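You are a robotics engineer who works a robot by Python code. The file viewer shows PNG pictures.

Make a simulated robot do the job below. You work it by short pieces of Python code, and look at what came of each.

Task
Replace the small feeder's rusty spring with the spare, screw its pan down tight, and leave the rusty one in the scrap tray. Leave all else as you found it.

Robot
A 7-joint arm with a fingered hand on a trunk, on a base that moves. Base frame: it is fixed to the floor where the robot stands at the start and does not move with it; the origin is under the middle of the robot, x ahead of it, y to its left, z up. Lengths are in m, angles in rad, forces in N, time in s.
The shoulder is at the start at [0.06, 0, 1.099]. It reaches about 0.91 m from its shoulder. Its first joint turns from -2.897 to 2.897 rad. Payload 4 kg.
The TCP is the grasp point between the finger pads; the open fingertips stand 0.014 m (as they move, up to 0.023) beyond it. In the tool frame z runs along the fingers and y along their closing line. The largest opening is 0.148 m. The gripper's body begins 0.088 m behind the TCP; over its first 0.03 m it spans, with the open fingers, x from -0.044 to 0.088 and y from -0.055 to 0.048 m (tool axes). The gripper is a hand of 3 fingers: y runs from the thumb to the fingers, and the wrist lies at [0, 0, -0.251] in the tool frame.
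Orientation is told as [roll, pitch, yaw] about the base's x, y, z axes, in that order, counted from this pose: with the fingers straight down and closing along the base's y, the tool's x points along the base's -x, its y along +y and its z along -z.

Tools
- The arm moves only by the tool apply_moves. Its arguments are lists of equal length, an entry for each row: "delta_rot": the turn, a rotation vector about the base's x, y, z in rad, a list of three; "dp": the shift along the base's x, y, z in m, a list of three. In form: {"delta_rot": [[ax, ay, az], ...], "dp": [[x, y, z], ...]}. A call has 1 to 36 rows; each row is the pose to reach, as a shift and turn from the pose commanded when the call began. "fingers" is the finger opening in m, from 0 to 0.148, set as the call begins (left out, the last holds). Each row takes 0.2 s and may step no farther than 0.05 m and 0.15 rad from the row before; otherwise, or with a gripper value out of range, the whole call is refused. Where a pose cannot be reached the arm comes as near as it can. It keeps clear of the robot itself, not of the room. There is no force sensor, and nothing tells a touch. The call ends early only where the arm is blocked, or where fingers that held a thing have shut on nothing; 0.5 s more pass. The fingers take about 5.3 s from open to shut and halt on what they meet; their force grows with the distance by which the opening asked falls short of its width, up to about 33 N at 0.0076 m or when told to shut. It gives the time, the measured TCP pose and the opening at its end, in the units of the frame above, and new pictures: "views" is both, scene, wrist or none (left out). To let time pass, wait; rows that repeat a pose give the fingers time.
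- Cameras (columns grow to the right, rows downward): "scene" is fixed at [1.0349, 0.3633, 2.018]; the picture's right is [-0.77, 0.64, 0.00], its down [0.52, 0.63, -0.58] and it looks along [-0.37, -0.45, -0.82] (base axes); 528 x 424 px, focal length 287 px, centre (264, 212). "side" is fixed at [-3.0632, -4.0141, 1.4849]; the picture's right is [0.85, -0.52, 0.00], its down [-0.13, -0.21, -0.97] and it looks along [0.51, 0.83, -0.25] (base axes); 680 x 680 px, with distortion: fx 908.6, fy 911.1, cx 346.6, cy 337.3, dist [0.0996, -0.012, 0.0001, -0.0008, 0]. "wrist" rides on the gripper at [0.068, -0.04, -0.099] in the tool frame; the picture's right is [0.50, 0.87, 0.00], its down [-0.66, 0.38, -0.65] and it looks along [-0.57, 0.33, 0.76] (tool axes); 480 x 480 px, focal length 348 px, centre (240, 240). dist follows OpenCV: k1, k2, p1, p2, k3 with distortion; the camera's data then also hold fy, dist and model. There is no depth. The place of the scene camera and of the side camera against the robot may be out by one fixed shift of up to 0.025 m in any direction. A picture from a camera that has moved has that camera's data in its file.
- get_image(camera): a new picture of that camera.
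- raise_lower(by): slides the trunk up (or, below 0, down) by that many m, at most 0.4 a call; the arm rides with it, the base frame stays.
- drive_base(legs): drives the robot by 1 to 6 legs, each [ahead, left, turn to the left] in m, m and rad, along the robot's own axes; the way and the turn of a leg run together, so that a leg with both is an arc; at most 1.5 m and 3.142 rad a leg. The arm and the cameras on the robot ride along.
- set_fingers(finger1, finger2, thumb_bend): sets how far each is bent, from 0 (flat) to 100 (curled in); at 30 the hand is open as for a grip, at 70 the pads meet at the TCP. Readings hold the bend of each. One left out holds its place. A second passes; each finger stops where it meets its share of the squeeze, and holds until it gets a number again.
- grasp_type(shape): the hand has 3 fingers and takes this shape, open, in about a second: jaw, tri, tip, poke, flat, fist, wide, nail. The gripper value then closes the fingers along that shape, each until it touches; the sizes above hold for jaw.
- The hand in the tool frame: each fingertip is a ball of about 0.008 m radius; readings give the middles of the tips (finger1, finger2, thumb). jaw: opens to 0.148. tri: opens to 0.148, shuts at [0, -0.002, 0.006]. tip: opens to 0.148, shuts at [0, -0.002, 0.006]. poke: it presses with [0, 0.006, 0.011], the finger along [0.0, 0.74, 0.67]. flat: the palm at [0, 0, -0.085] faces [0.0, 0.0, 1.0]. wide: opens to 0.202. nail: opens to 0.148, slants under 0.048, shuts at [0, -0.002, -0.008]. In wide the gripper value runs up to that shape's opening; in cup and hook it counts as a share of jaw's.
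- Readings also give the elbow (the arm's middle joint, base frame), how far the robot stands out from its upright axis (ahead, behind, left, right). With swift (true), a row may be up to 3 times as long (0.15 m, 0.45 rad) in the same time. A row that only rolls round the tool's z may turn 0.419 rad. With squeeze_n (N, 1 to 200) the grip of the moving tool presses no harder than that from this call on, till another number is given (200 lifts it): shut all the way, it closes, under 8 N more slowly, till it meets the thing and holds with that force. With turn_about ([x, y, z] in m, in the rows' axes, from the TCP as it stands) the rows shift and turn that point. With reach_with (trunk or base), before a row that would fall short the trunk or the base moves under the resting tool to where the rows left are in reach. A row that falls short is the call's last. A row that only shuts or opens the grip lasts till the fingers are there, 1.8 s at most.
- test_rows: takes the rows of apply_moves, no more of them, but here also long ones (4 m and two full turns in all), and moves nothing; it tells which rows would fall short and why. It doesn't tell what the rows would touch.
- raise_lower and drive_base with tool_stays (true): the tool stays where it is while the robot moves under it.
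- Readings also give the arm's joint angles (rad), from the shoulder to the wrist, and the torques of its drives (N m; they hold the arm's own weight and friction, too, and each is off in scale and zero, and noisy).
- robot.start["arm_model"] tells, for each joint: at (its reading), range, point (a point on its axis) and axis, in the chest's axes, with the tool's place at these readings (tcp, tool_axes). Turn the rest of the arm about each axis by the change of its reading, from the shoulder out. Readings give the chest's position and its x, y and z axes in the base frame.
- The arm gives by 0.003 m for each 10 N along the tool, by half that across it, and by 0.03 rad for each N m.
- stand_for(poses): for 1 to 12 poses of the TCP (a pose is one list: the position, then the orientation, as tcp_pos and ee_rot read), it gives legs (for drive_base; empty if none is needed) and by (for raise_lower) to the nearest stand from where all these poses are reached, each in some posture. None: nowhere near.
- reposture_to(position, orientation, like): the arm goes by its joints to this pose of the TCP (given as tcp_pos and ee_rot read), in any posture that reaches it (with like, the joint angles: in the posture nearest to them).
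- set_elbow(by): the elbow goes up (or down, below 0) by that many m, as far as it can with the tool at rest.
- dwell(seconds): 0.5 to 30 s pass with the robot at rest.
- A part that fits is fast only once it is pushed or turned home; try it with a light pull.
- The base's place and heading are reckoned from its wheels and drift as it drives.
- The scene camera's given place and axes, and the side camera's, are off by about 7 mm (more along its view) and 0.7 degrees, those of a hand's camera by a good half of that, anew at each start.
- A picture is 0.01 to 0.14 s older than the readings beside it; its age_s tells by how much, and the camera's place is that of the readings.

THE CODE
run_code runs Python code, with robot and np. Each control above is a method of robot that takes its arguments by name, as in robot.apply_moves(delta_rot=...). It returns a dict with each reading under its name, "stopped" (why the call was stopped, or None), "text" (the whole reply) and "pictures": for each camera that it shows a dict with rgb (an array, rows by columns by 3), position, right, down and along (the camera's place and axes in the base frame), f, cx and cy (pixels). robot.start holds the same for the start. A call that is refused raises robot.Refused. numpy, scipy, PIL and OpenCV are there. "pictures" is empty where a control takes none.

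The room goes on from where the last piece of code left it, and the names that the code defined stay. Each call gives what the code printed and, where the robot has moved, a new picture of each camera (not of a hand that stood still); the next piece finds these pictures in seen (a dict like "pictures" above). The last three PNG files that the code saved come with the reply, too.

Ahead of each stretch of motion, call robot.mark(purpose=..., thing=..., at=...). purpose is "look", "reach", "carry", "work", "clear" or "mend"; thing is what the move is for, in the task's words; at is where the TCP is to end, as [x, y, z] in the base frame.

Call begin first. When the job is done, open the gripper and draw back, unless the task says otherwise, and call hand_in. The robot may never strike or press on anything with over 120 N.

Request:
begin()

```text
The code runs in /workdir/runs/start0.
t: 0.0
tcp_pos: [0.2671, -0.2126, 1.1346]
ee_rot: [0.0, 0.0, -0.001]
opening: 0.148
shape: jaw
bend: [30.0, 30.0, 30.0]
fingertips: [[0.0706, 0.0415, 0.0061], [-0.0704, 0.0409, 0.006], [0.0, -0.0821, 0.0056]]
joint angles: [-0.335, -0.337, -0.901, 2.023, -0.271, 1.342, -2.046]
joint torques: [0.13, 0.27, 1.24, -5.75, -0.11, -0.09, -0.01]
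elbow: [-0.0164, -0.0577, 1.4262]
trunk travel left (down, up): [-0.534, 0.056]
robot x, y, heading: [0.0015, 0.0038, 0.002]
stands out: [0.35, 0.285, 0.328, 0.304]
chest position: [-0.0, -0.0001, 1.0984]
chest axes: [[1.0, 0.0, 0.0], [0.0, 1.0, 0.0], [0.0, 0.0, 1.0]]
at 0 s; pictures: scene, wrist, side
```

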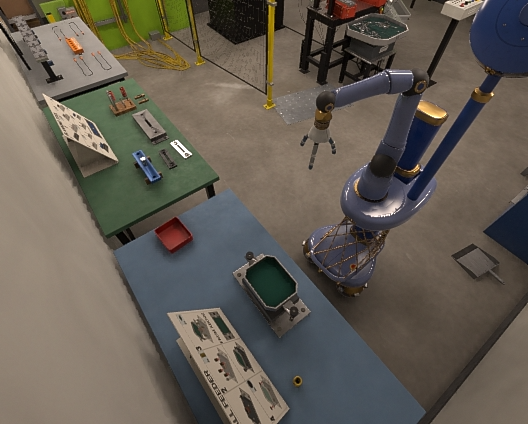

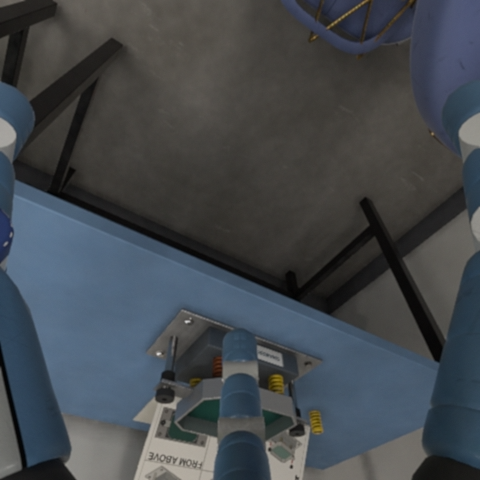

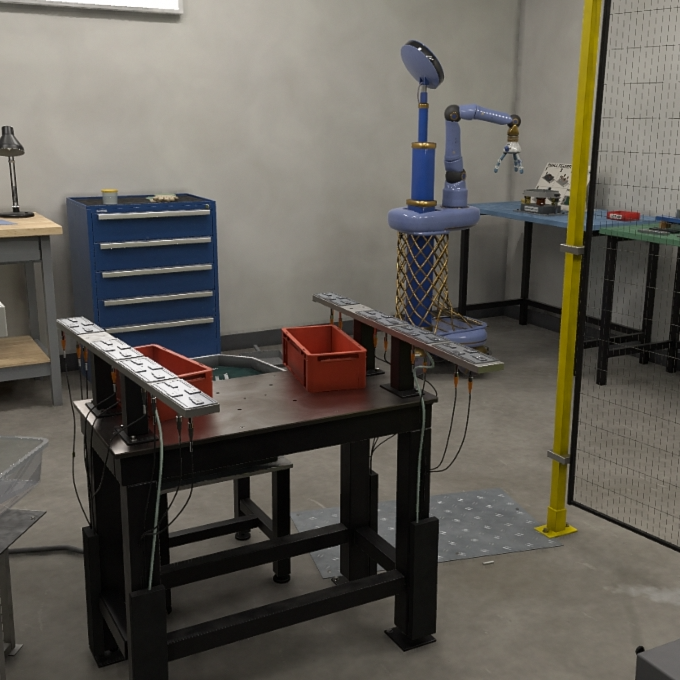

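```python
from PIL import Image
import cv2
print(robot.start.keys())
print(robot.start['arm_model'])
P=robot.start['pictures']
for k,v in P.items(): print(k,{a:b for a,b in v.items() if a!='rgb'})
def crop(p,box,s,name):
    im=Image.fromarray(p['rgb']).crop(box); im=im.resize((im.width*s,im.height*s),Image.LANCZOS); im.save(name)
crop(P['scene'],(140,200,340,424),5,'a.png')
crop(P['wrist'],(120,290,350,480),4,'b.png')
crop(P['side'],(490,140,660,240),6,'c.png')
```

```text
dict_keys(['stopped', 'text', 't', 'tcp_pos', 'ee_rot', 'opening', 'shape', 'bend', 'fingertips', 'joint angles', 'joint torques', 'elbow', 'trunk travel left (down, up)', 'robot x, y, heading', 'stands out', 'chest position', 'chest axes', 'pictures', 'arm_model'])
{'at': [-0.33475, -0.33772, -0.90129, 2.02266, -0.26983, 1.34198, -2.04622], 'range': [[-2.86234, 2.86234], [-1.46608, 2.05949], [-2.56563, 2.56563], [0.03491, 2.56563], [-2.86234, 2.86234], [-2.00713, 2.00713], [-3.00197, 3.00197]], 'point': [[0.06, 0.0, -0.1617], [0.06, 0.0, 0.0002], [0.0284, -0.011, 0.0955], [-0.0157, -0.0567, 0.3253], [0.0766, -0.1151, 0.3361], [0.267, -0.2132, 0.2862], [0.267, -0.2131, 0.2162]], 'axis': [[0.0, 0.0, -1.0], [-0.3285, 0.9445, 0.0], [-0.3129, -0.1089, 0.9435], [0.495, 0.8292, 0.2598], [0.8659, -0.4458, -0.227], [0.4578, 0.8891, 0.0001], [0.0, 0.0002, -1.0]], 'slides': [False, False, False, False, False, False, False], 'tcp': [0.267, -0.2131, 0.0355], 'tool_axes': [[-1.0, 0.0001, 0.0], [0.0001, 1.0, 0.0002], [0.0, 0.0002, -1.0]]}
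scene {'position': array([1.0349, 0.3633, 2.018 ]), 'right': array([-0.7692,  0.639 ,  0.    ]), 'down': array([ 0.5211,  0.6273, -0.5787]), 'along': array([-0.3698, -0.4452, -0.8155]), 'f': 287.3, 'cx': 264.0, 'cy': 212.0, 'age_s': 0.113}
wrist {'position': array([ 0.1972, -0.2522,  1.2341]), 'right': array([-5.00e-01,  8.66e-01, -4.00e-04]), 'down': array([0.6544, 0.378 , 0.6549]), 'along': array([ 0.5673,  0.3272, -0.7558]), 'f': 348.3, 'cx': 240.0, 'cy': 240.0, 'age_s': 0.123}
side {'position': array([-3.0632, -4.0141,  1.4849]), 'right': array([ 0.8535, -0.5211,  0.    ]), 'down': array([-0.1278, -0.2094, -0.9695]), 'along': array([ 0.5051,  0.8274, -0.2453]), 'f': 908.6, 'cx': 346.6, 'cy': 337.3, 'fy': 911.1, 'dist': array([ 0.0996, -0.012 ,  0.0001, -0.0008,  0.    ]), 'model': 'radial', 'age_s': 0.123}
at 0 s; pictures: a.png, b.png, c.png
```

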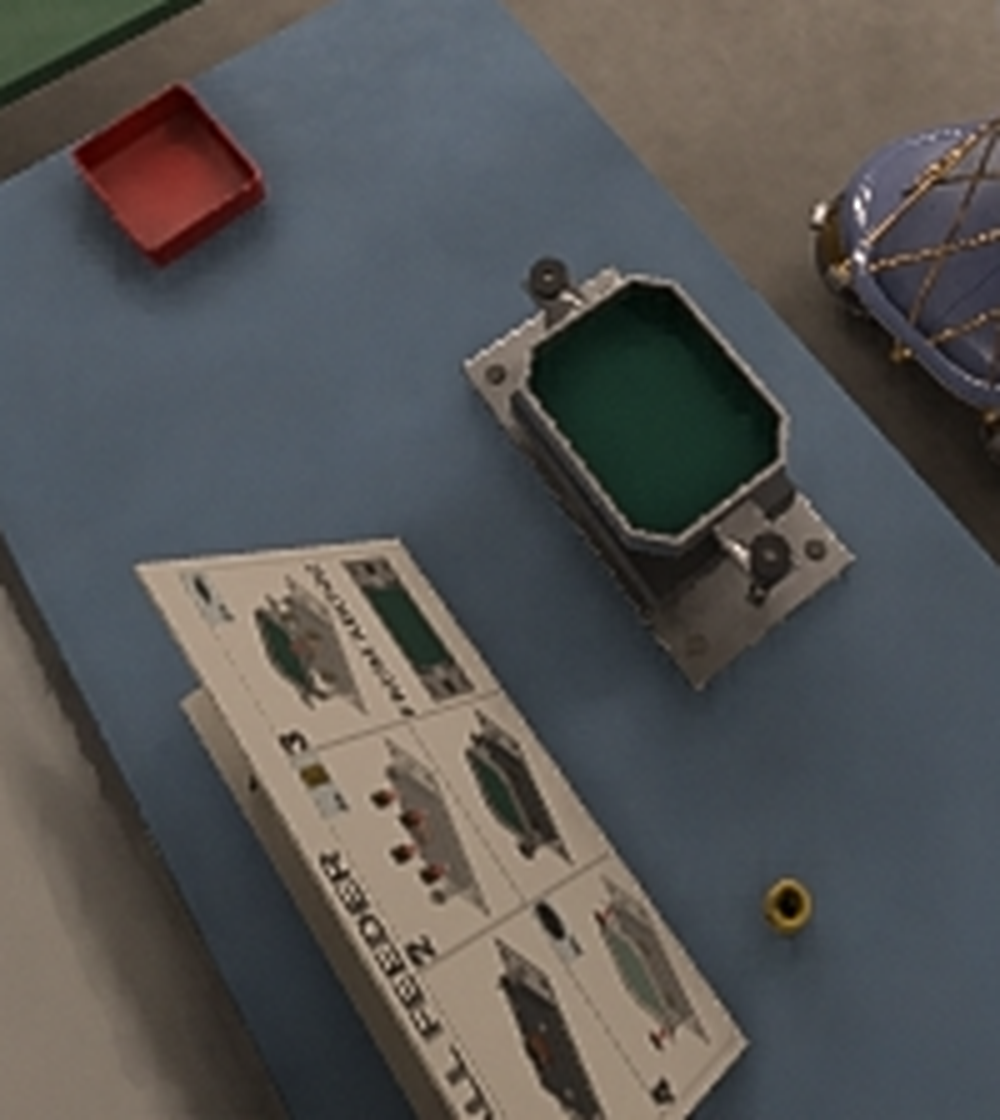

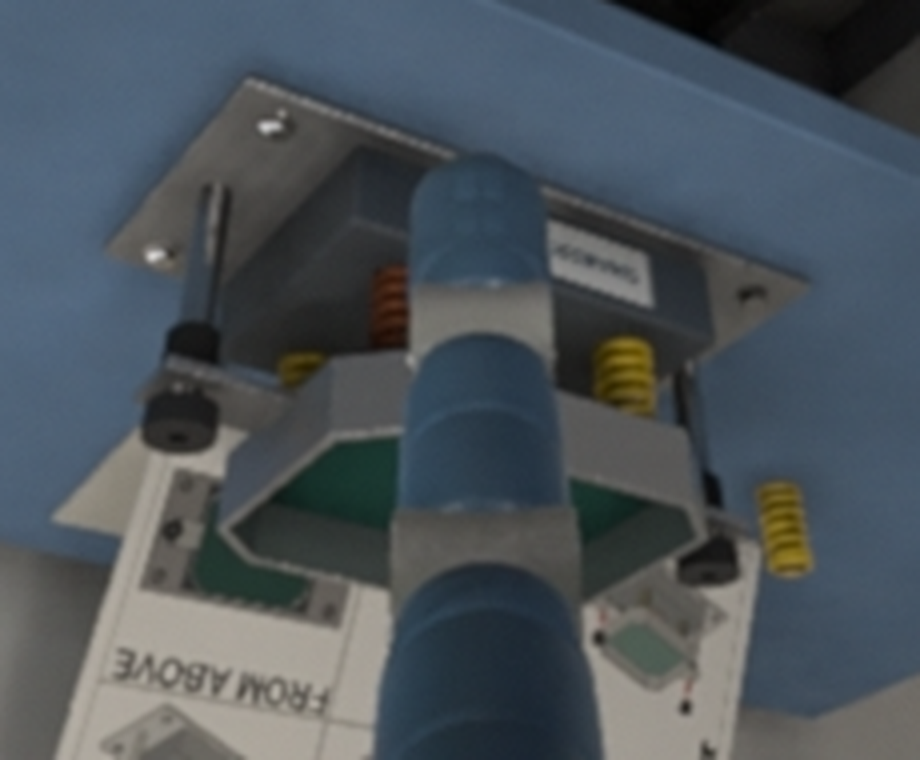

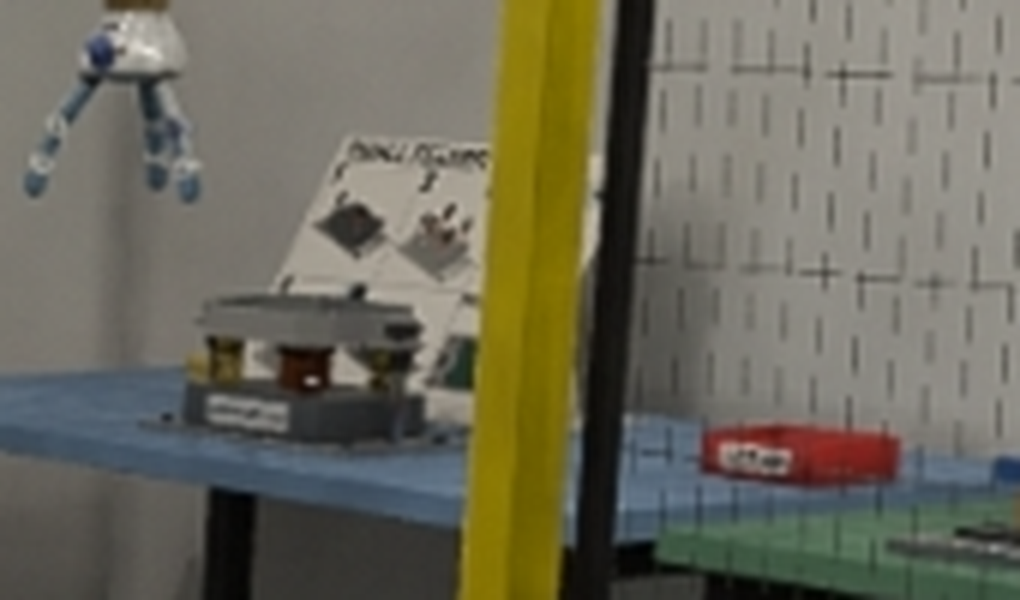

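```python
def ray(p,u,v):
    if 'dist' in p:
        K=np.array([[p['f'],0,p['cx']],[0,p['fy'],p['cy']],[0,0,1]])
        x,y=cv2.undistortPoints(np.array([[[u,v]]],float),K,np.array(p['dist']))[0,0]
    else:
        x,y=(u-p['cx'])/p['f'],(v-p['cy'])/p['f']
    d=np.array(p['along'])+x*np.array(p['right'])+y*np.array(p['down'])
    return np.array(p['position']),d/np.linalg.norm(d)
def proj(p,X):
    d=np.array(X,float)-p['position']
    x,y,z=d@p['right'],d@p['down'],d@p['along']
    x=x/z;y=y/z
    if 'dist' in p:
        k=p['dist'];r2=x*x+y*y;s=1+k[0]*r2+k[1]*r2*r2
        return np.stack([p['cx']+p['f']*x*s,p['cy']+p['fy']*y*s],-1)
    return np.stack([p['cx']+p['f']*x,p['cy']+p['f']*y],-1)
def onz(p,u,v,z):
    o,d=ray(p,u,v);return o+d*(z-o[2])/d[2]
def tri(obs):
    A=np.zeros((3,3));b=np.zeros(3)
    for p,u,v in obs:
        o,d=ray(p,u,v);M=np.eye(3)-np.outer(d,d);A+=M;b+=M@o
    X=np.linalg.solve(A,b)
    return X.round(4),[np.round(proj(p,X)-[u,v],1) for p,u,v in obs]
S,W,SD=P['scene'],P['wrist'],P['side']
s=lambda x,y:(S,140+x/5,200+y/5)
w=lambda x,y:(W,120+x/4,290+y/4)
sd=lambda x,y:(SD,490+x/6,140+y/6)
print('knobR',tri([s(548,275),w(178,432)]))
print('knobL',tri([s(769,555),w(710,570)]))
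print('corner nearR',tri([s(612,268),w(250,78)]))
print('corner farR',tri([s(463,367),w(105,250)]))
print('corner nearL',tri([s(856,558),w(810,286)]))
print('spare top',tri([s(789,903),w(792,570)]))
def avg(cam,n=8):
    ps=[robot.get_image(camera=cam)['pictures'][cam] for i in range(n)]
    q=dict(ps[-1]);q['rgb']=np.mean([p['rgb'].astype(float) for p in ps],0).round().astype(np.uint8);return q
r=robot.get_image(camera='scene');print(r['text'])
```

```text
knobR (array([ 0.7425, -0.0784,  0.9772]), [array([0.1, 0.1]), array([-0.4,  0.1])])
knobL (array([0.7568, 0.1962, 0.9738]), [array([0.1, 0. ]), array([-0.3, -0. ])])
corner nearR (array([ 0.662 , -0.0972,  0.8616]), [array([-0.1, -0. ]), array([ 0.2, -0. ])])
corner farR (array([ 0.8204, -0.105 ,  0.8629]), [array([0., 0.]), array([-0.1,  0. ])])
corner nearL (array([0.6768, 0.2216, 0.8596]), [array([-0.6, -0.1]), array([ 1.2, -0. ])])
spare top (array([0.8853, 0.3619, 0.9024]), [array([0.2, 0. ]), array([-0.3, -0. ])])
taken
at 0 s; pictures: none, as the robot has not moved
```

```python
S=avg('scene',12);W=avg('wrist',12);SD=avg('side',12)
S0,W0,SD0=S,W,SD
for n,uv in dict(tray1=(183,87),tray2=(74,152),tray3=(155,250),tray4=(262,180)).items(): print(n,onz(*s(*uv),0.89))
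for n,uv in dict(bR=(400,538),bL=(748,1043),back=(183,705),t1=(497,0),t2=(1000,565),t3=(0,185),t4=(330,0),t5=(0,535)).items(): print(n,onz(*s(*uv),0.858))
print(onz(S,228,188,.858),onz(S,114,252,.858),onz(S,425,414,.858))
print(tri([s(137,567),sd(598,157)]))
src=np.float32([[140+137/5,200+567/5],[140+400/5,200+538/5],[140+748/5,200+1043/5]])
crop(S,(160,300,300,424),8,'a.png')
im=Image.open('a.png').rotate(125,expand=True,resample=Image.BICUBIC);im.save('a.png')
crop(S,(220,240,325,345),10,'b.png')
crop(SD,(500,150,600,230),10,'c.png')
```

```text
tray1 [ 0.86290254 -0.49364439  0.89      ]
tray2 [ 0.97660451 -0.49392062  0.89      ]
tray3 [ 0.96929254 -0.3563047   0.89      ]
tray4 [ 0.85917727 -0.35755969  0.89      ]
bR [ 0.94445419 -0.02141658  0.858     ]
bL [0.95662542 0.402558   0.858     ]
back [ 1.14080695 -0.02280738  0.858     ]
t1 [ 0.55745587 -0.40792673  0.858     ]
t2 [0.59081214 0.29996022 0.858     ]
t3 [ 1.04499453 -0.52949785  0.858     ]
t4 [ 0.68854031 -0.51682294  0.858     ]
t5 [ 1.18985729 -0.22838397  0.858     ]
[ 0.55565293 -0.5101836   0.858     ] [ 1.16998848 -0.53185679  0.858     ] [0.62260489 0.69917937 0.858     ]
(array([ 1.0937, -0.0134,  1.1298]), [array([2.2, 0.4]), array([ 1.3, -0.5])])
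at 0 s; pictures: a.png, b.png, c.png
```

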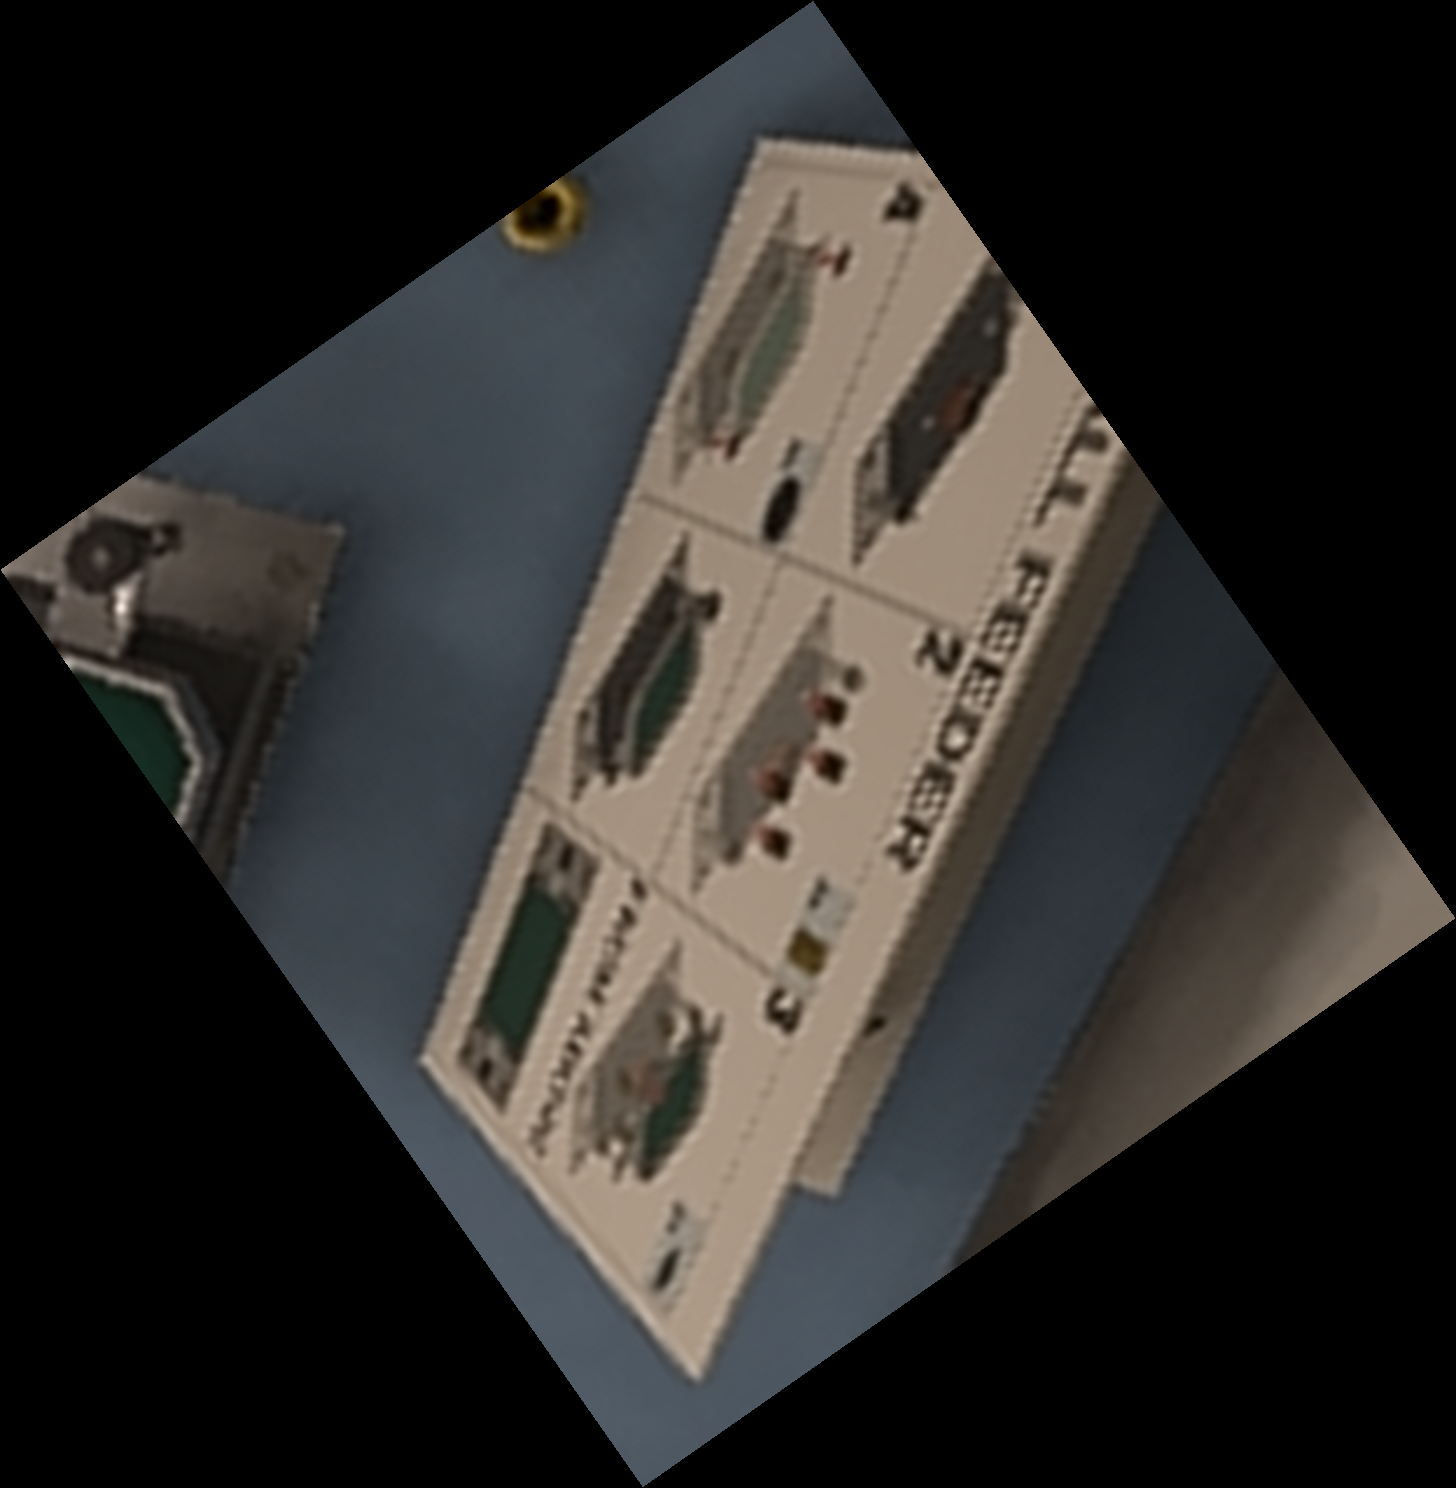

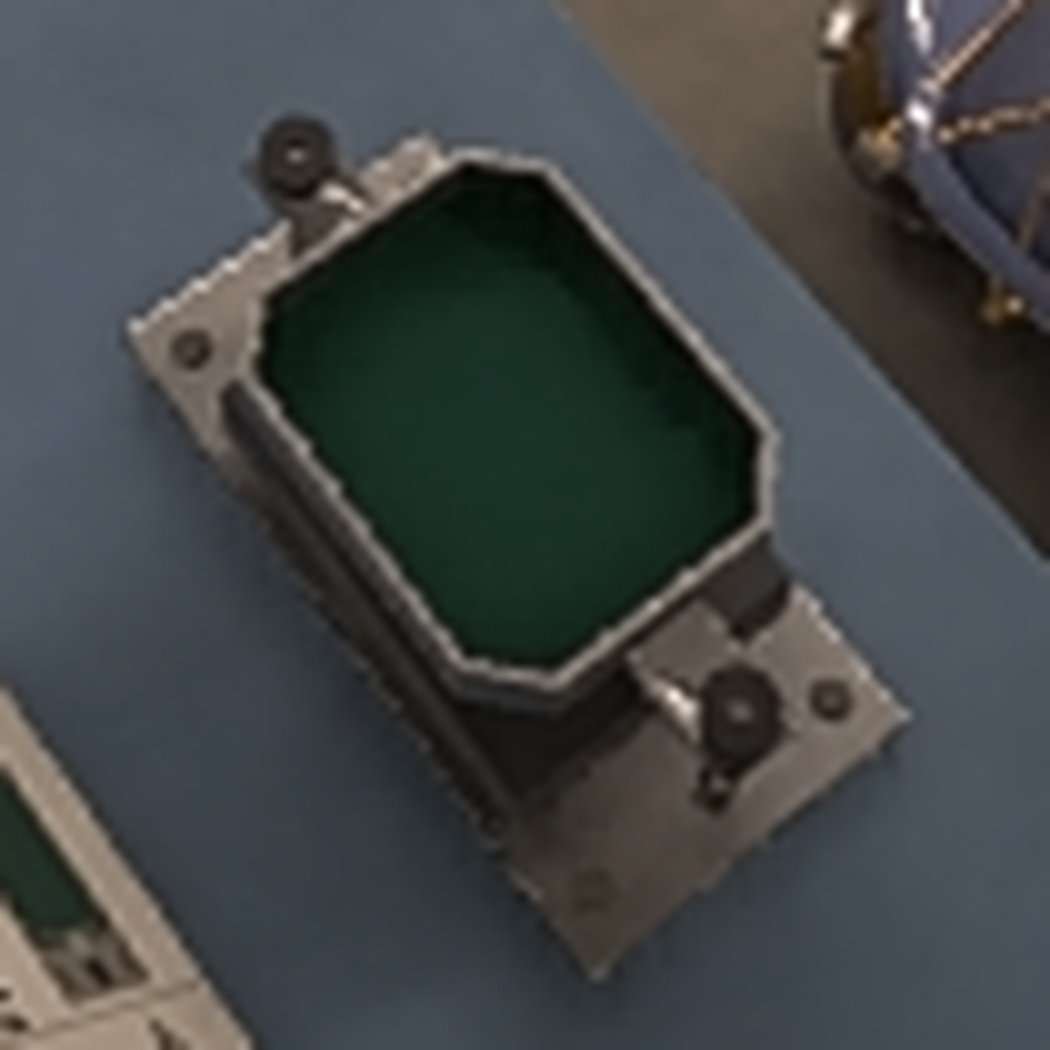

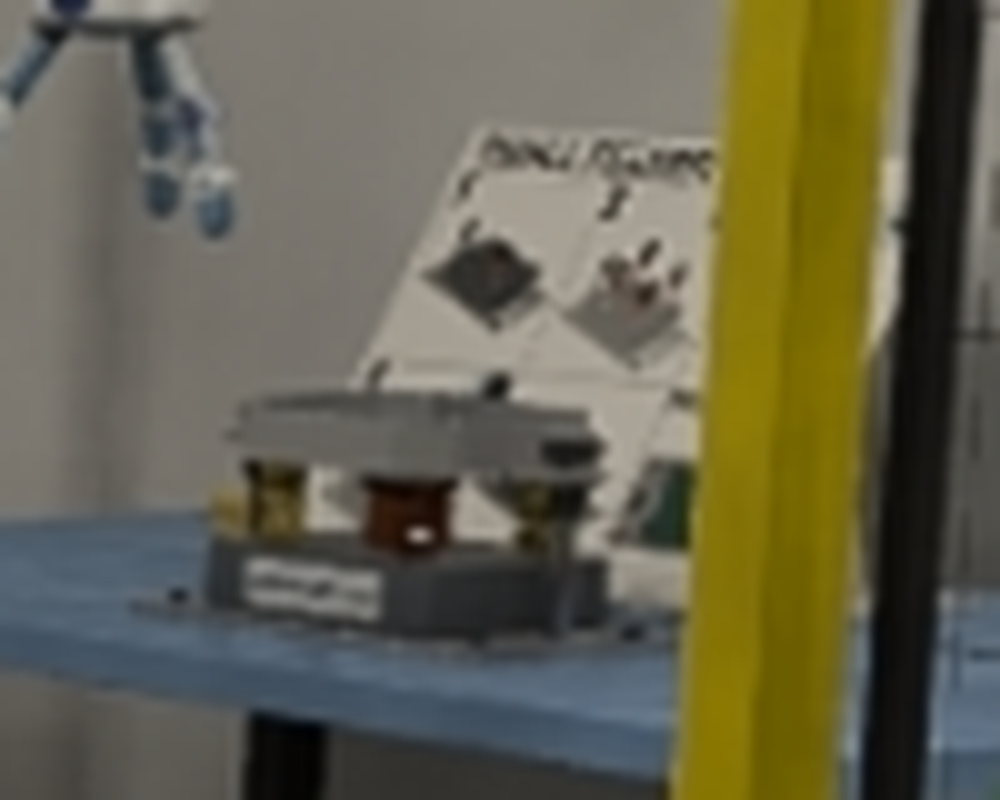

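```python
crop(S,(280,150,430,310),6,'a.png')
crop(SD,(370,180,540,380),5,'b.png')
for uv in [(340,197),(343,210),(352,221),(365,227),(385,229)]: print(uv,onz(S,*uv,0.86).round(3))
for uv in [(303,248),(310,265),(330,285),(350,296)]: print(uv,onz(S,*uv,0.1).round(3))
print(proj(SD,[[0,0,0.86],[0.2,-0.12,0.86],[0,0,0.8],[0,0,0.93]]))
poses=[[0.7425,-0.078,0.97,0,0,0],[0.757,0.196,0.97,0,0,0],[0.885,0.362,0.89,0,0,0],[0.885,0.362,1.0,0,0,0],[0.72,-0.28,0.88,0,0,0]]
print(robot.stand_for(poses=poses)['text'])
print(robot.stand_for(poses=poses+[[0.9,-0.41,0.9,0,0,0]])['text'])
pt=np.array(robot.start['arm_model']['point'])
print(np.linalg.norm(pt[3]-pt[1]),np.linalg.norm(pt[5]-pt[3]))
```

```text
(340, 197) [ 0.149 -0.092  0.86 ]
(343, 210) [ 0.2   -0.028  0.86 ]
(352, 221) [0.217 0.044 0.86 ]
(365, 227) [0.196 0.106 0.86 ]
(385, 229) [0.131 0.174 0.86 ]
(303, 248) [ 0.152 -0.241  0.1  ]
(310, 265) [ 0.21  -0.109  0.1  ]
(330, 285) [0.21  0.086 0.1  ]
(350, 296) [0.163 0.226 0.1  ]
[[441.4197225  223.39307277]
 [483.84182066 223.22103019]
 [441.11563066 234.3058594 ]
 [441.78033673 210.56793132]]
legs: [[0.375, 0.15, 0.0]]
by: 0.0
legs: [[0.6, 0.0, 0.0], [0.0, 0.0, 0.262]]
by: -0.2
0.3385784842543897 0.3254847922714669
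at 0 s; pictures: scene, wrist, side, a.png, b.png
```

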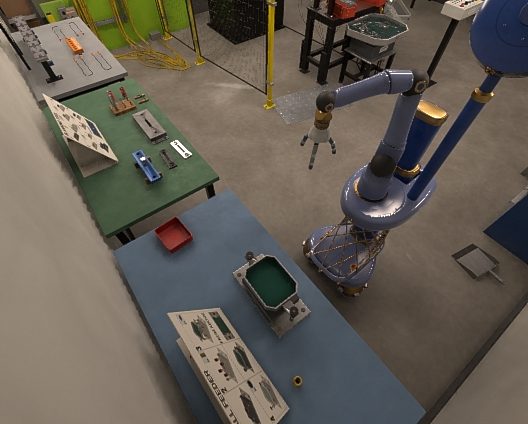

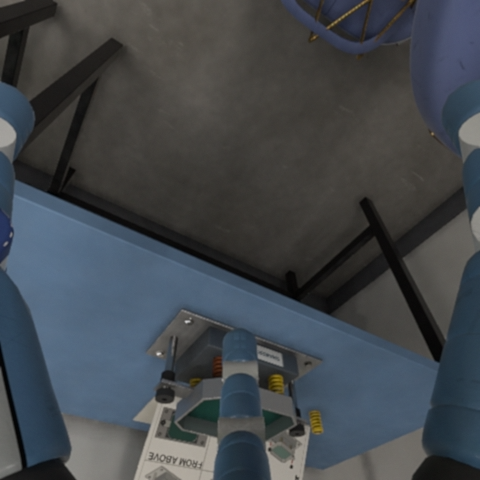

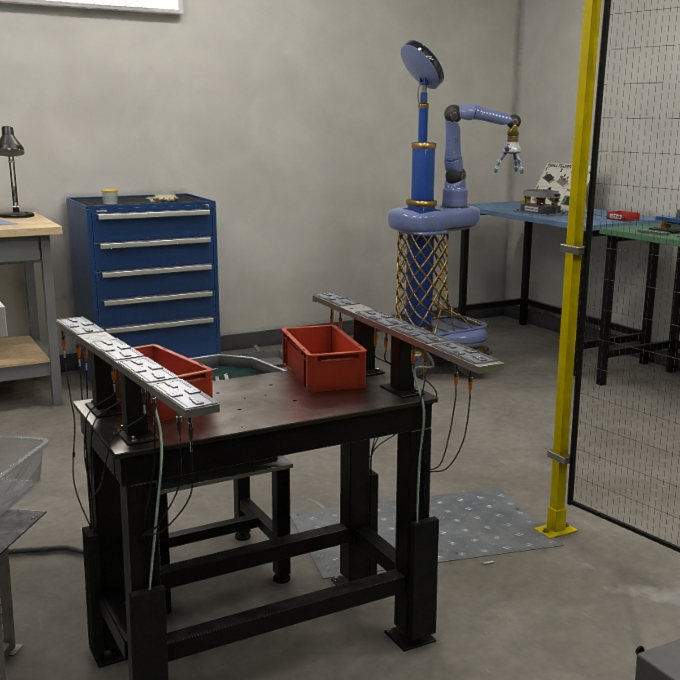

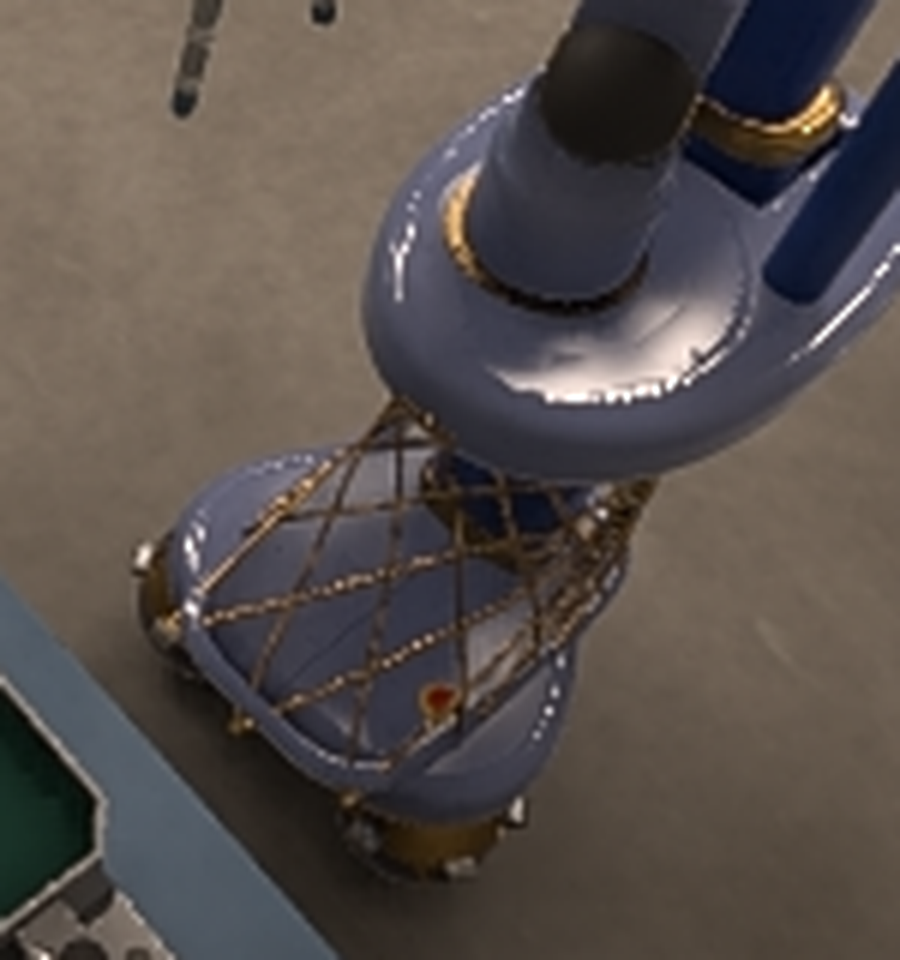

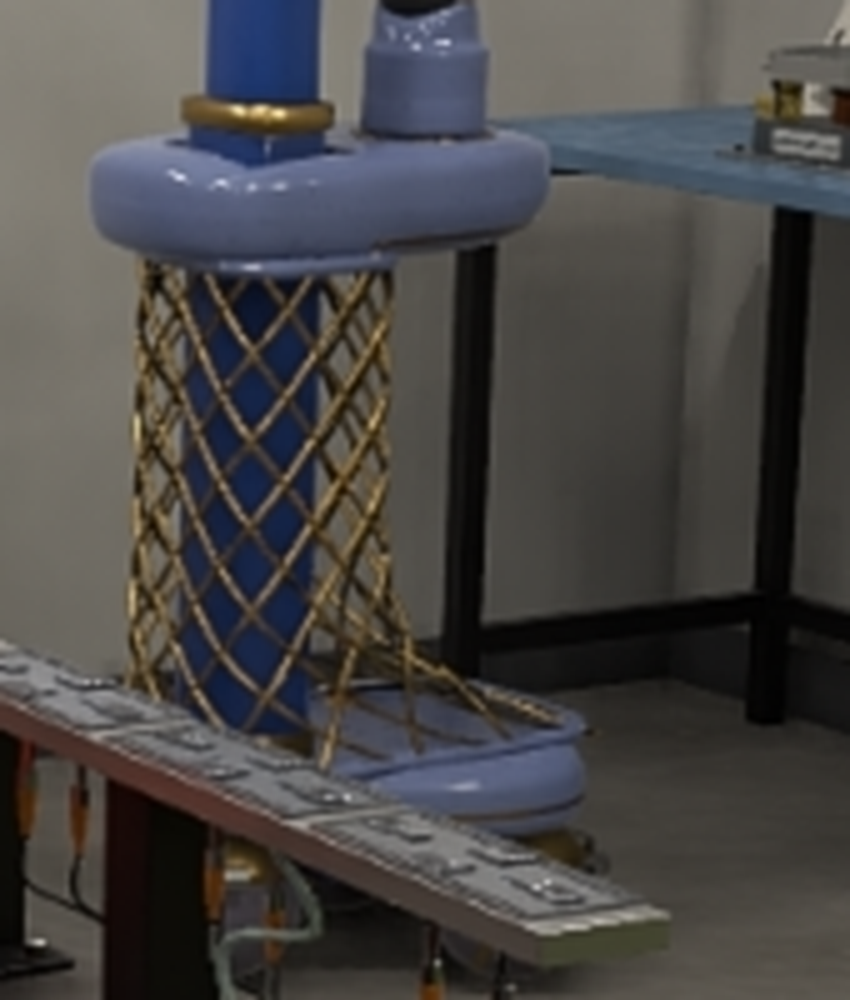

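```python
robot.mark(purpose="reach",thing="small feeder's right thumb nut",at=[0.577,-0.173,1.135])
r=robot.drive_base(legs=[[0.31,0.04,0]]);print(r['text'])
W1=avg('wrist',8)
Image.fromarray(W1['rgb']).resize((1200,1200),Image.LANCZOS).rotate(180).save('a.png')
```

```text
t: 2.6
tcp_pos: [0.5744, -0.1751, 1.1336]
ee_rot: [0.0, 0.0, -0.002]
opening: 0.148
shape: jaw
bend: [30.0, 30.0, 30.0]
fingertips: [[0.0706, 0.0415, 0.0061], [-0.0704, 0.0409, 0.006], [0.0, -0.0821, 0.0056]]
joint angles: [-0.335, -0.337, -0.902, 2.023, -0.271, 1.342, -2.046]
joint torques: [0.34, -0.04, 1.36, -5.39, -0.12, -0.13, 0.05]
elbow: [0.2915, -0.019, 1.4244]
trunk travel left (down, up): [-0.534, 0.056]
robot x, y, heading: [0.3071, 0.0367, 0.001]
stands out: [0.349, 0.32, 0.328, 0.304]
chest position: [0.3084, 0.0387, 1.0984]
chest axes: [[1.0, -0.0008, 0.0004], [0.0008, 1.0, 0.0], [-0.0004, 0.0, 1.0]]
at 3 s; pictures: scene, wrist, side, a.png
```

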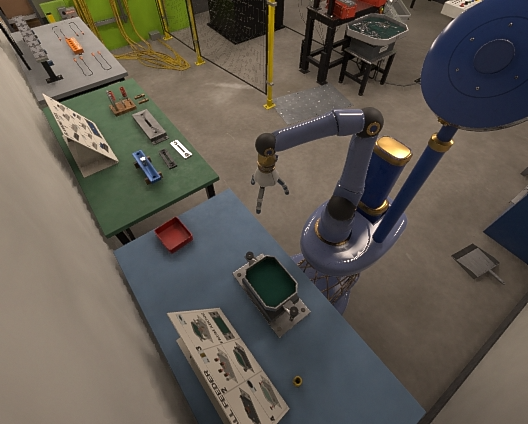

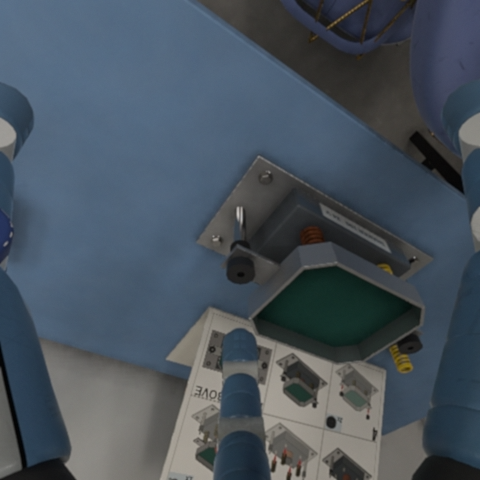

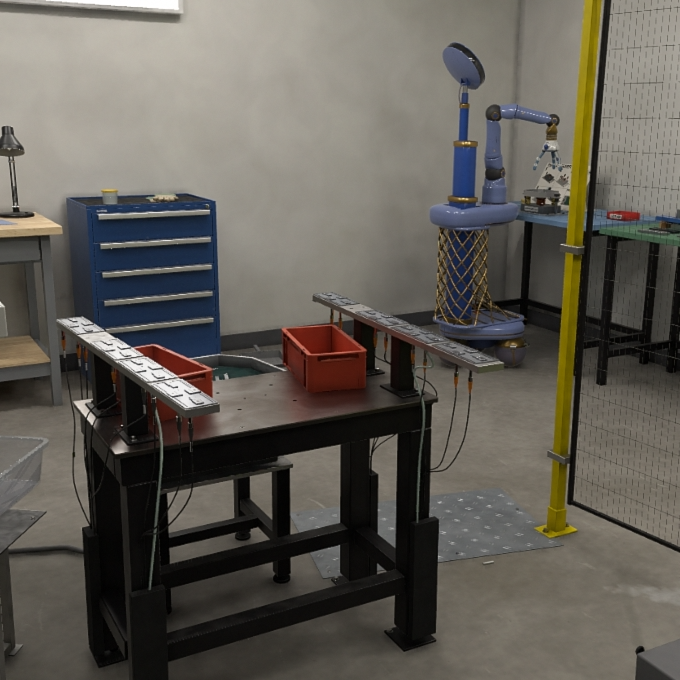

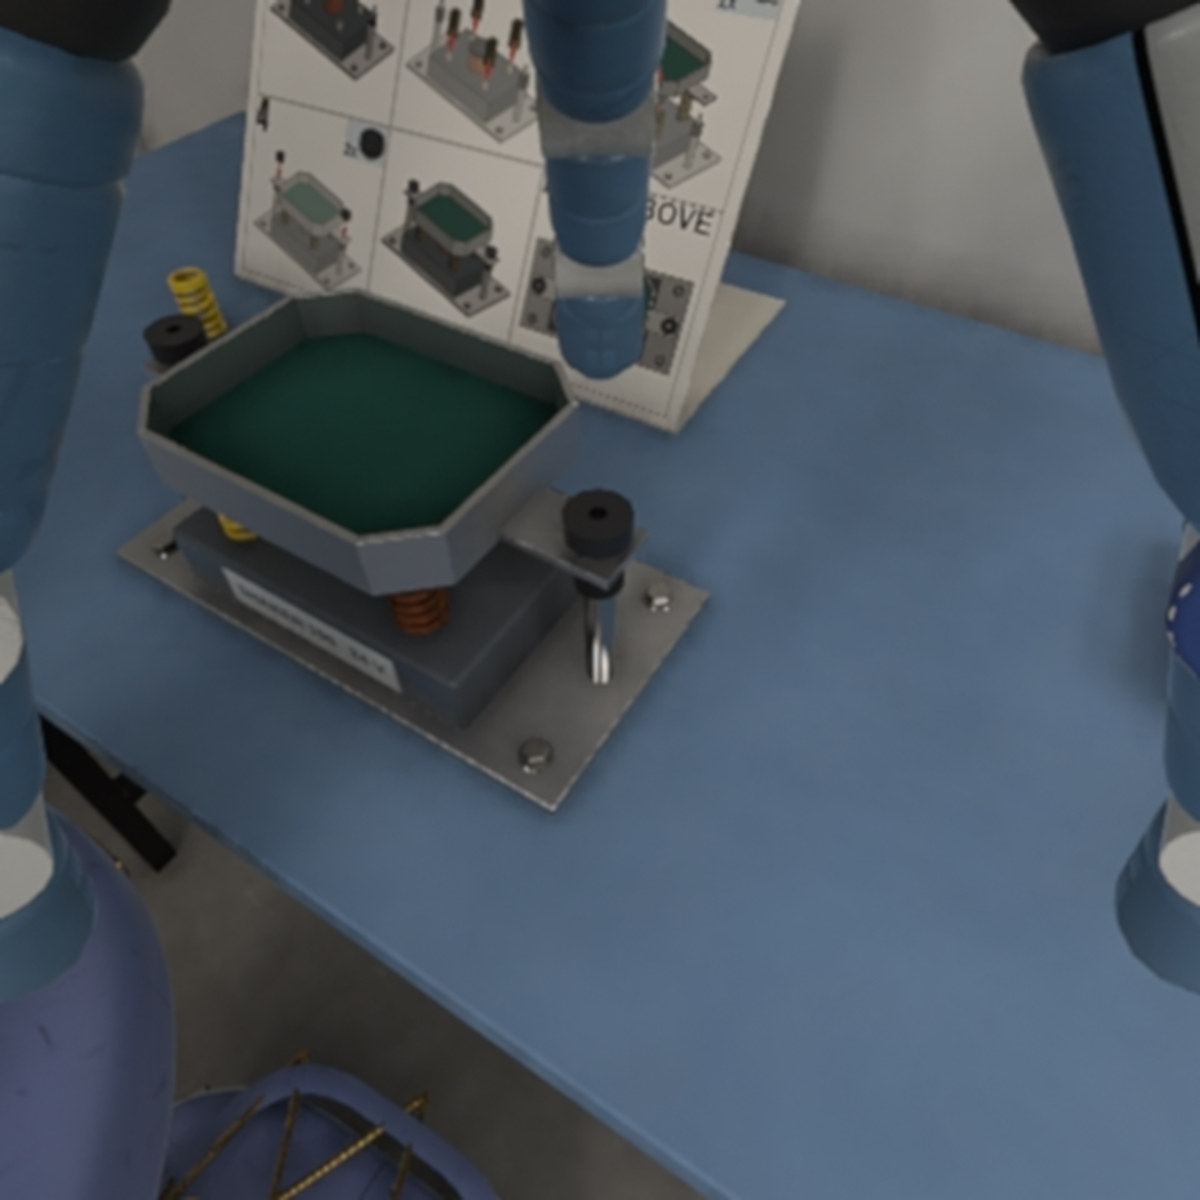

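```python
from PIL import ImageDraw
def zoom(p,box,s,name,pts=None,grid=10,gamma=1.0,lines=None):
    a=p['rgb'].astype(float)/255
    a=(np.clip(a,0,1)**gamma*255).astype(np.uint8)
    im=Image.fromarray(a).crop(box); im=im.resize((im.width*s,im.height*s),Image.BICUBIC)
    d=ImageDraw.Draw(im)
    if grid:
        for x in range((box[0]//grid+1)*grid,box[2],grid):
            d.line([((x-box[0])*s,0),((x-box[0])*s,8)],fill='yellow');d.text(((x-box[0])*s+2,8),str(x),fill='yellow')
        for y in range((box[1]//grid+1)*grid,box[3],grid):
            d.line([(0,(y-box[1])*s),(8,(y-box[1])*s)],fill='yellow');d.text((10,(y-box[1])*s-5),str(y),fill='yellow')
    if pts is not None:
        for u,v in proj(p,np.array(pts).reshape(-1,3)):
            x,y=(u-box[0])*s,(v-box[1])*s;d.ellipse([x-1.5,y-1.5,x+1.5,y+1.5],fill='red')
    im.save(name);return im
zoom(W1,(190,145,350,305),7,'a.png',gamma=0.7)
zoom(W1,(330,220,450,390),7,'b.png',gamma=0.7)
zoom(W1,(260,340,390,480),8,'c.png',grid=0).rotate(180).save('c.png')
print({a:b for a,b in W1.items() if a!='rgb'})
```

```text
{'position': array([ 0.506 , -0.2136,  1.2328]), 'right': array([-4.992e-01,  8.664e-01,  6.000e-04]), 'down': array([0.656 , 0.3774, 0.6537]), 'along': array([ 0.5662,  0.3267, -0.7568]), 'f': 348.3, 'cx': 240.0, 'cy': 240.0, 'age_s': 0.105}
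at 3 s; pictures: a.png, b.png, c.png
```

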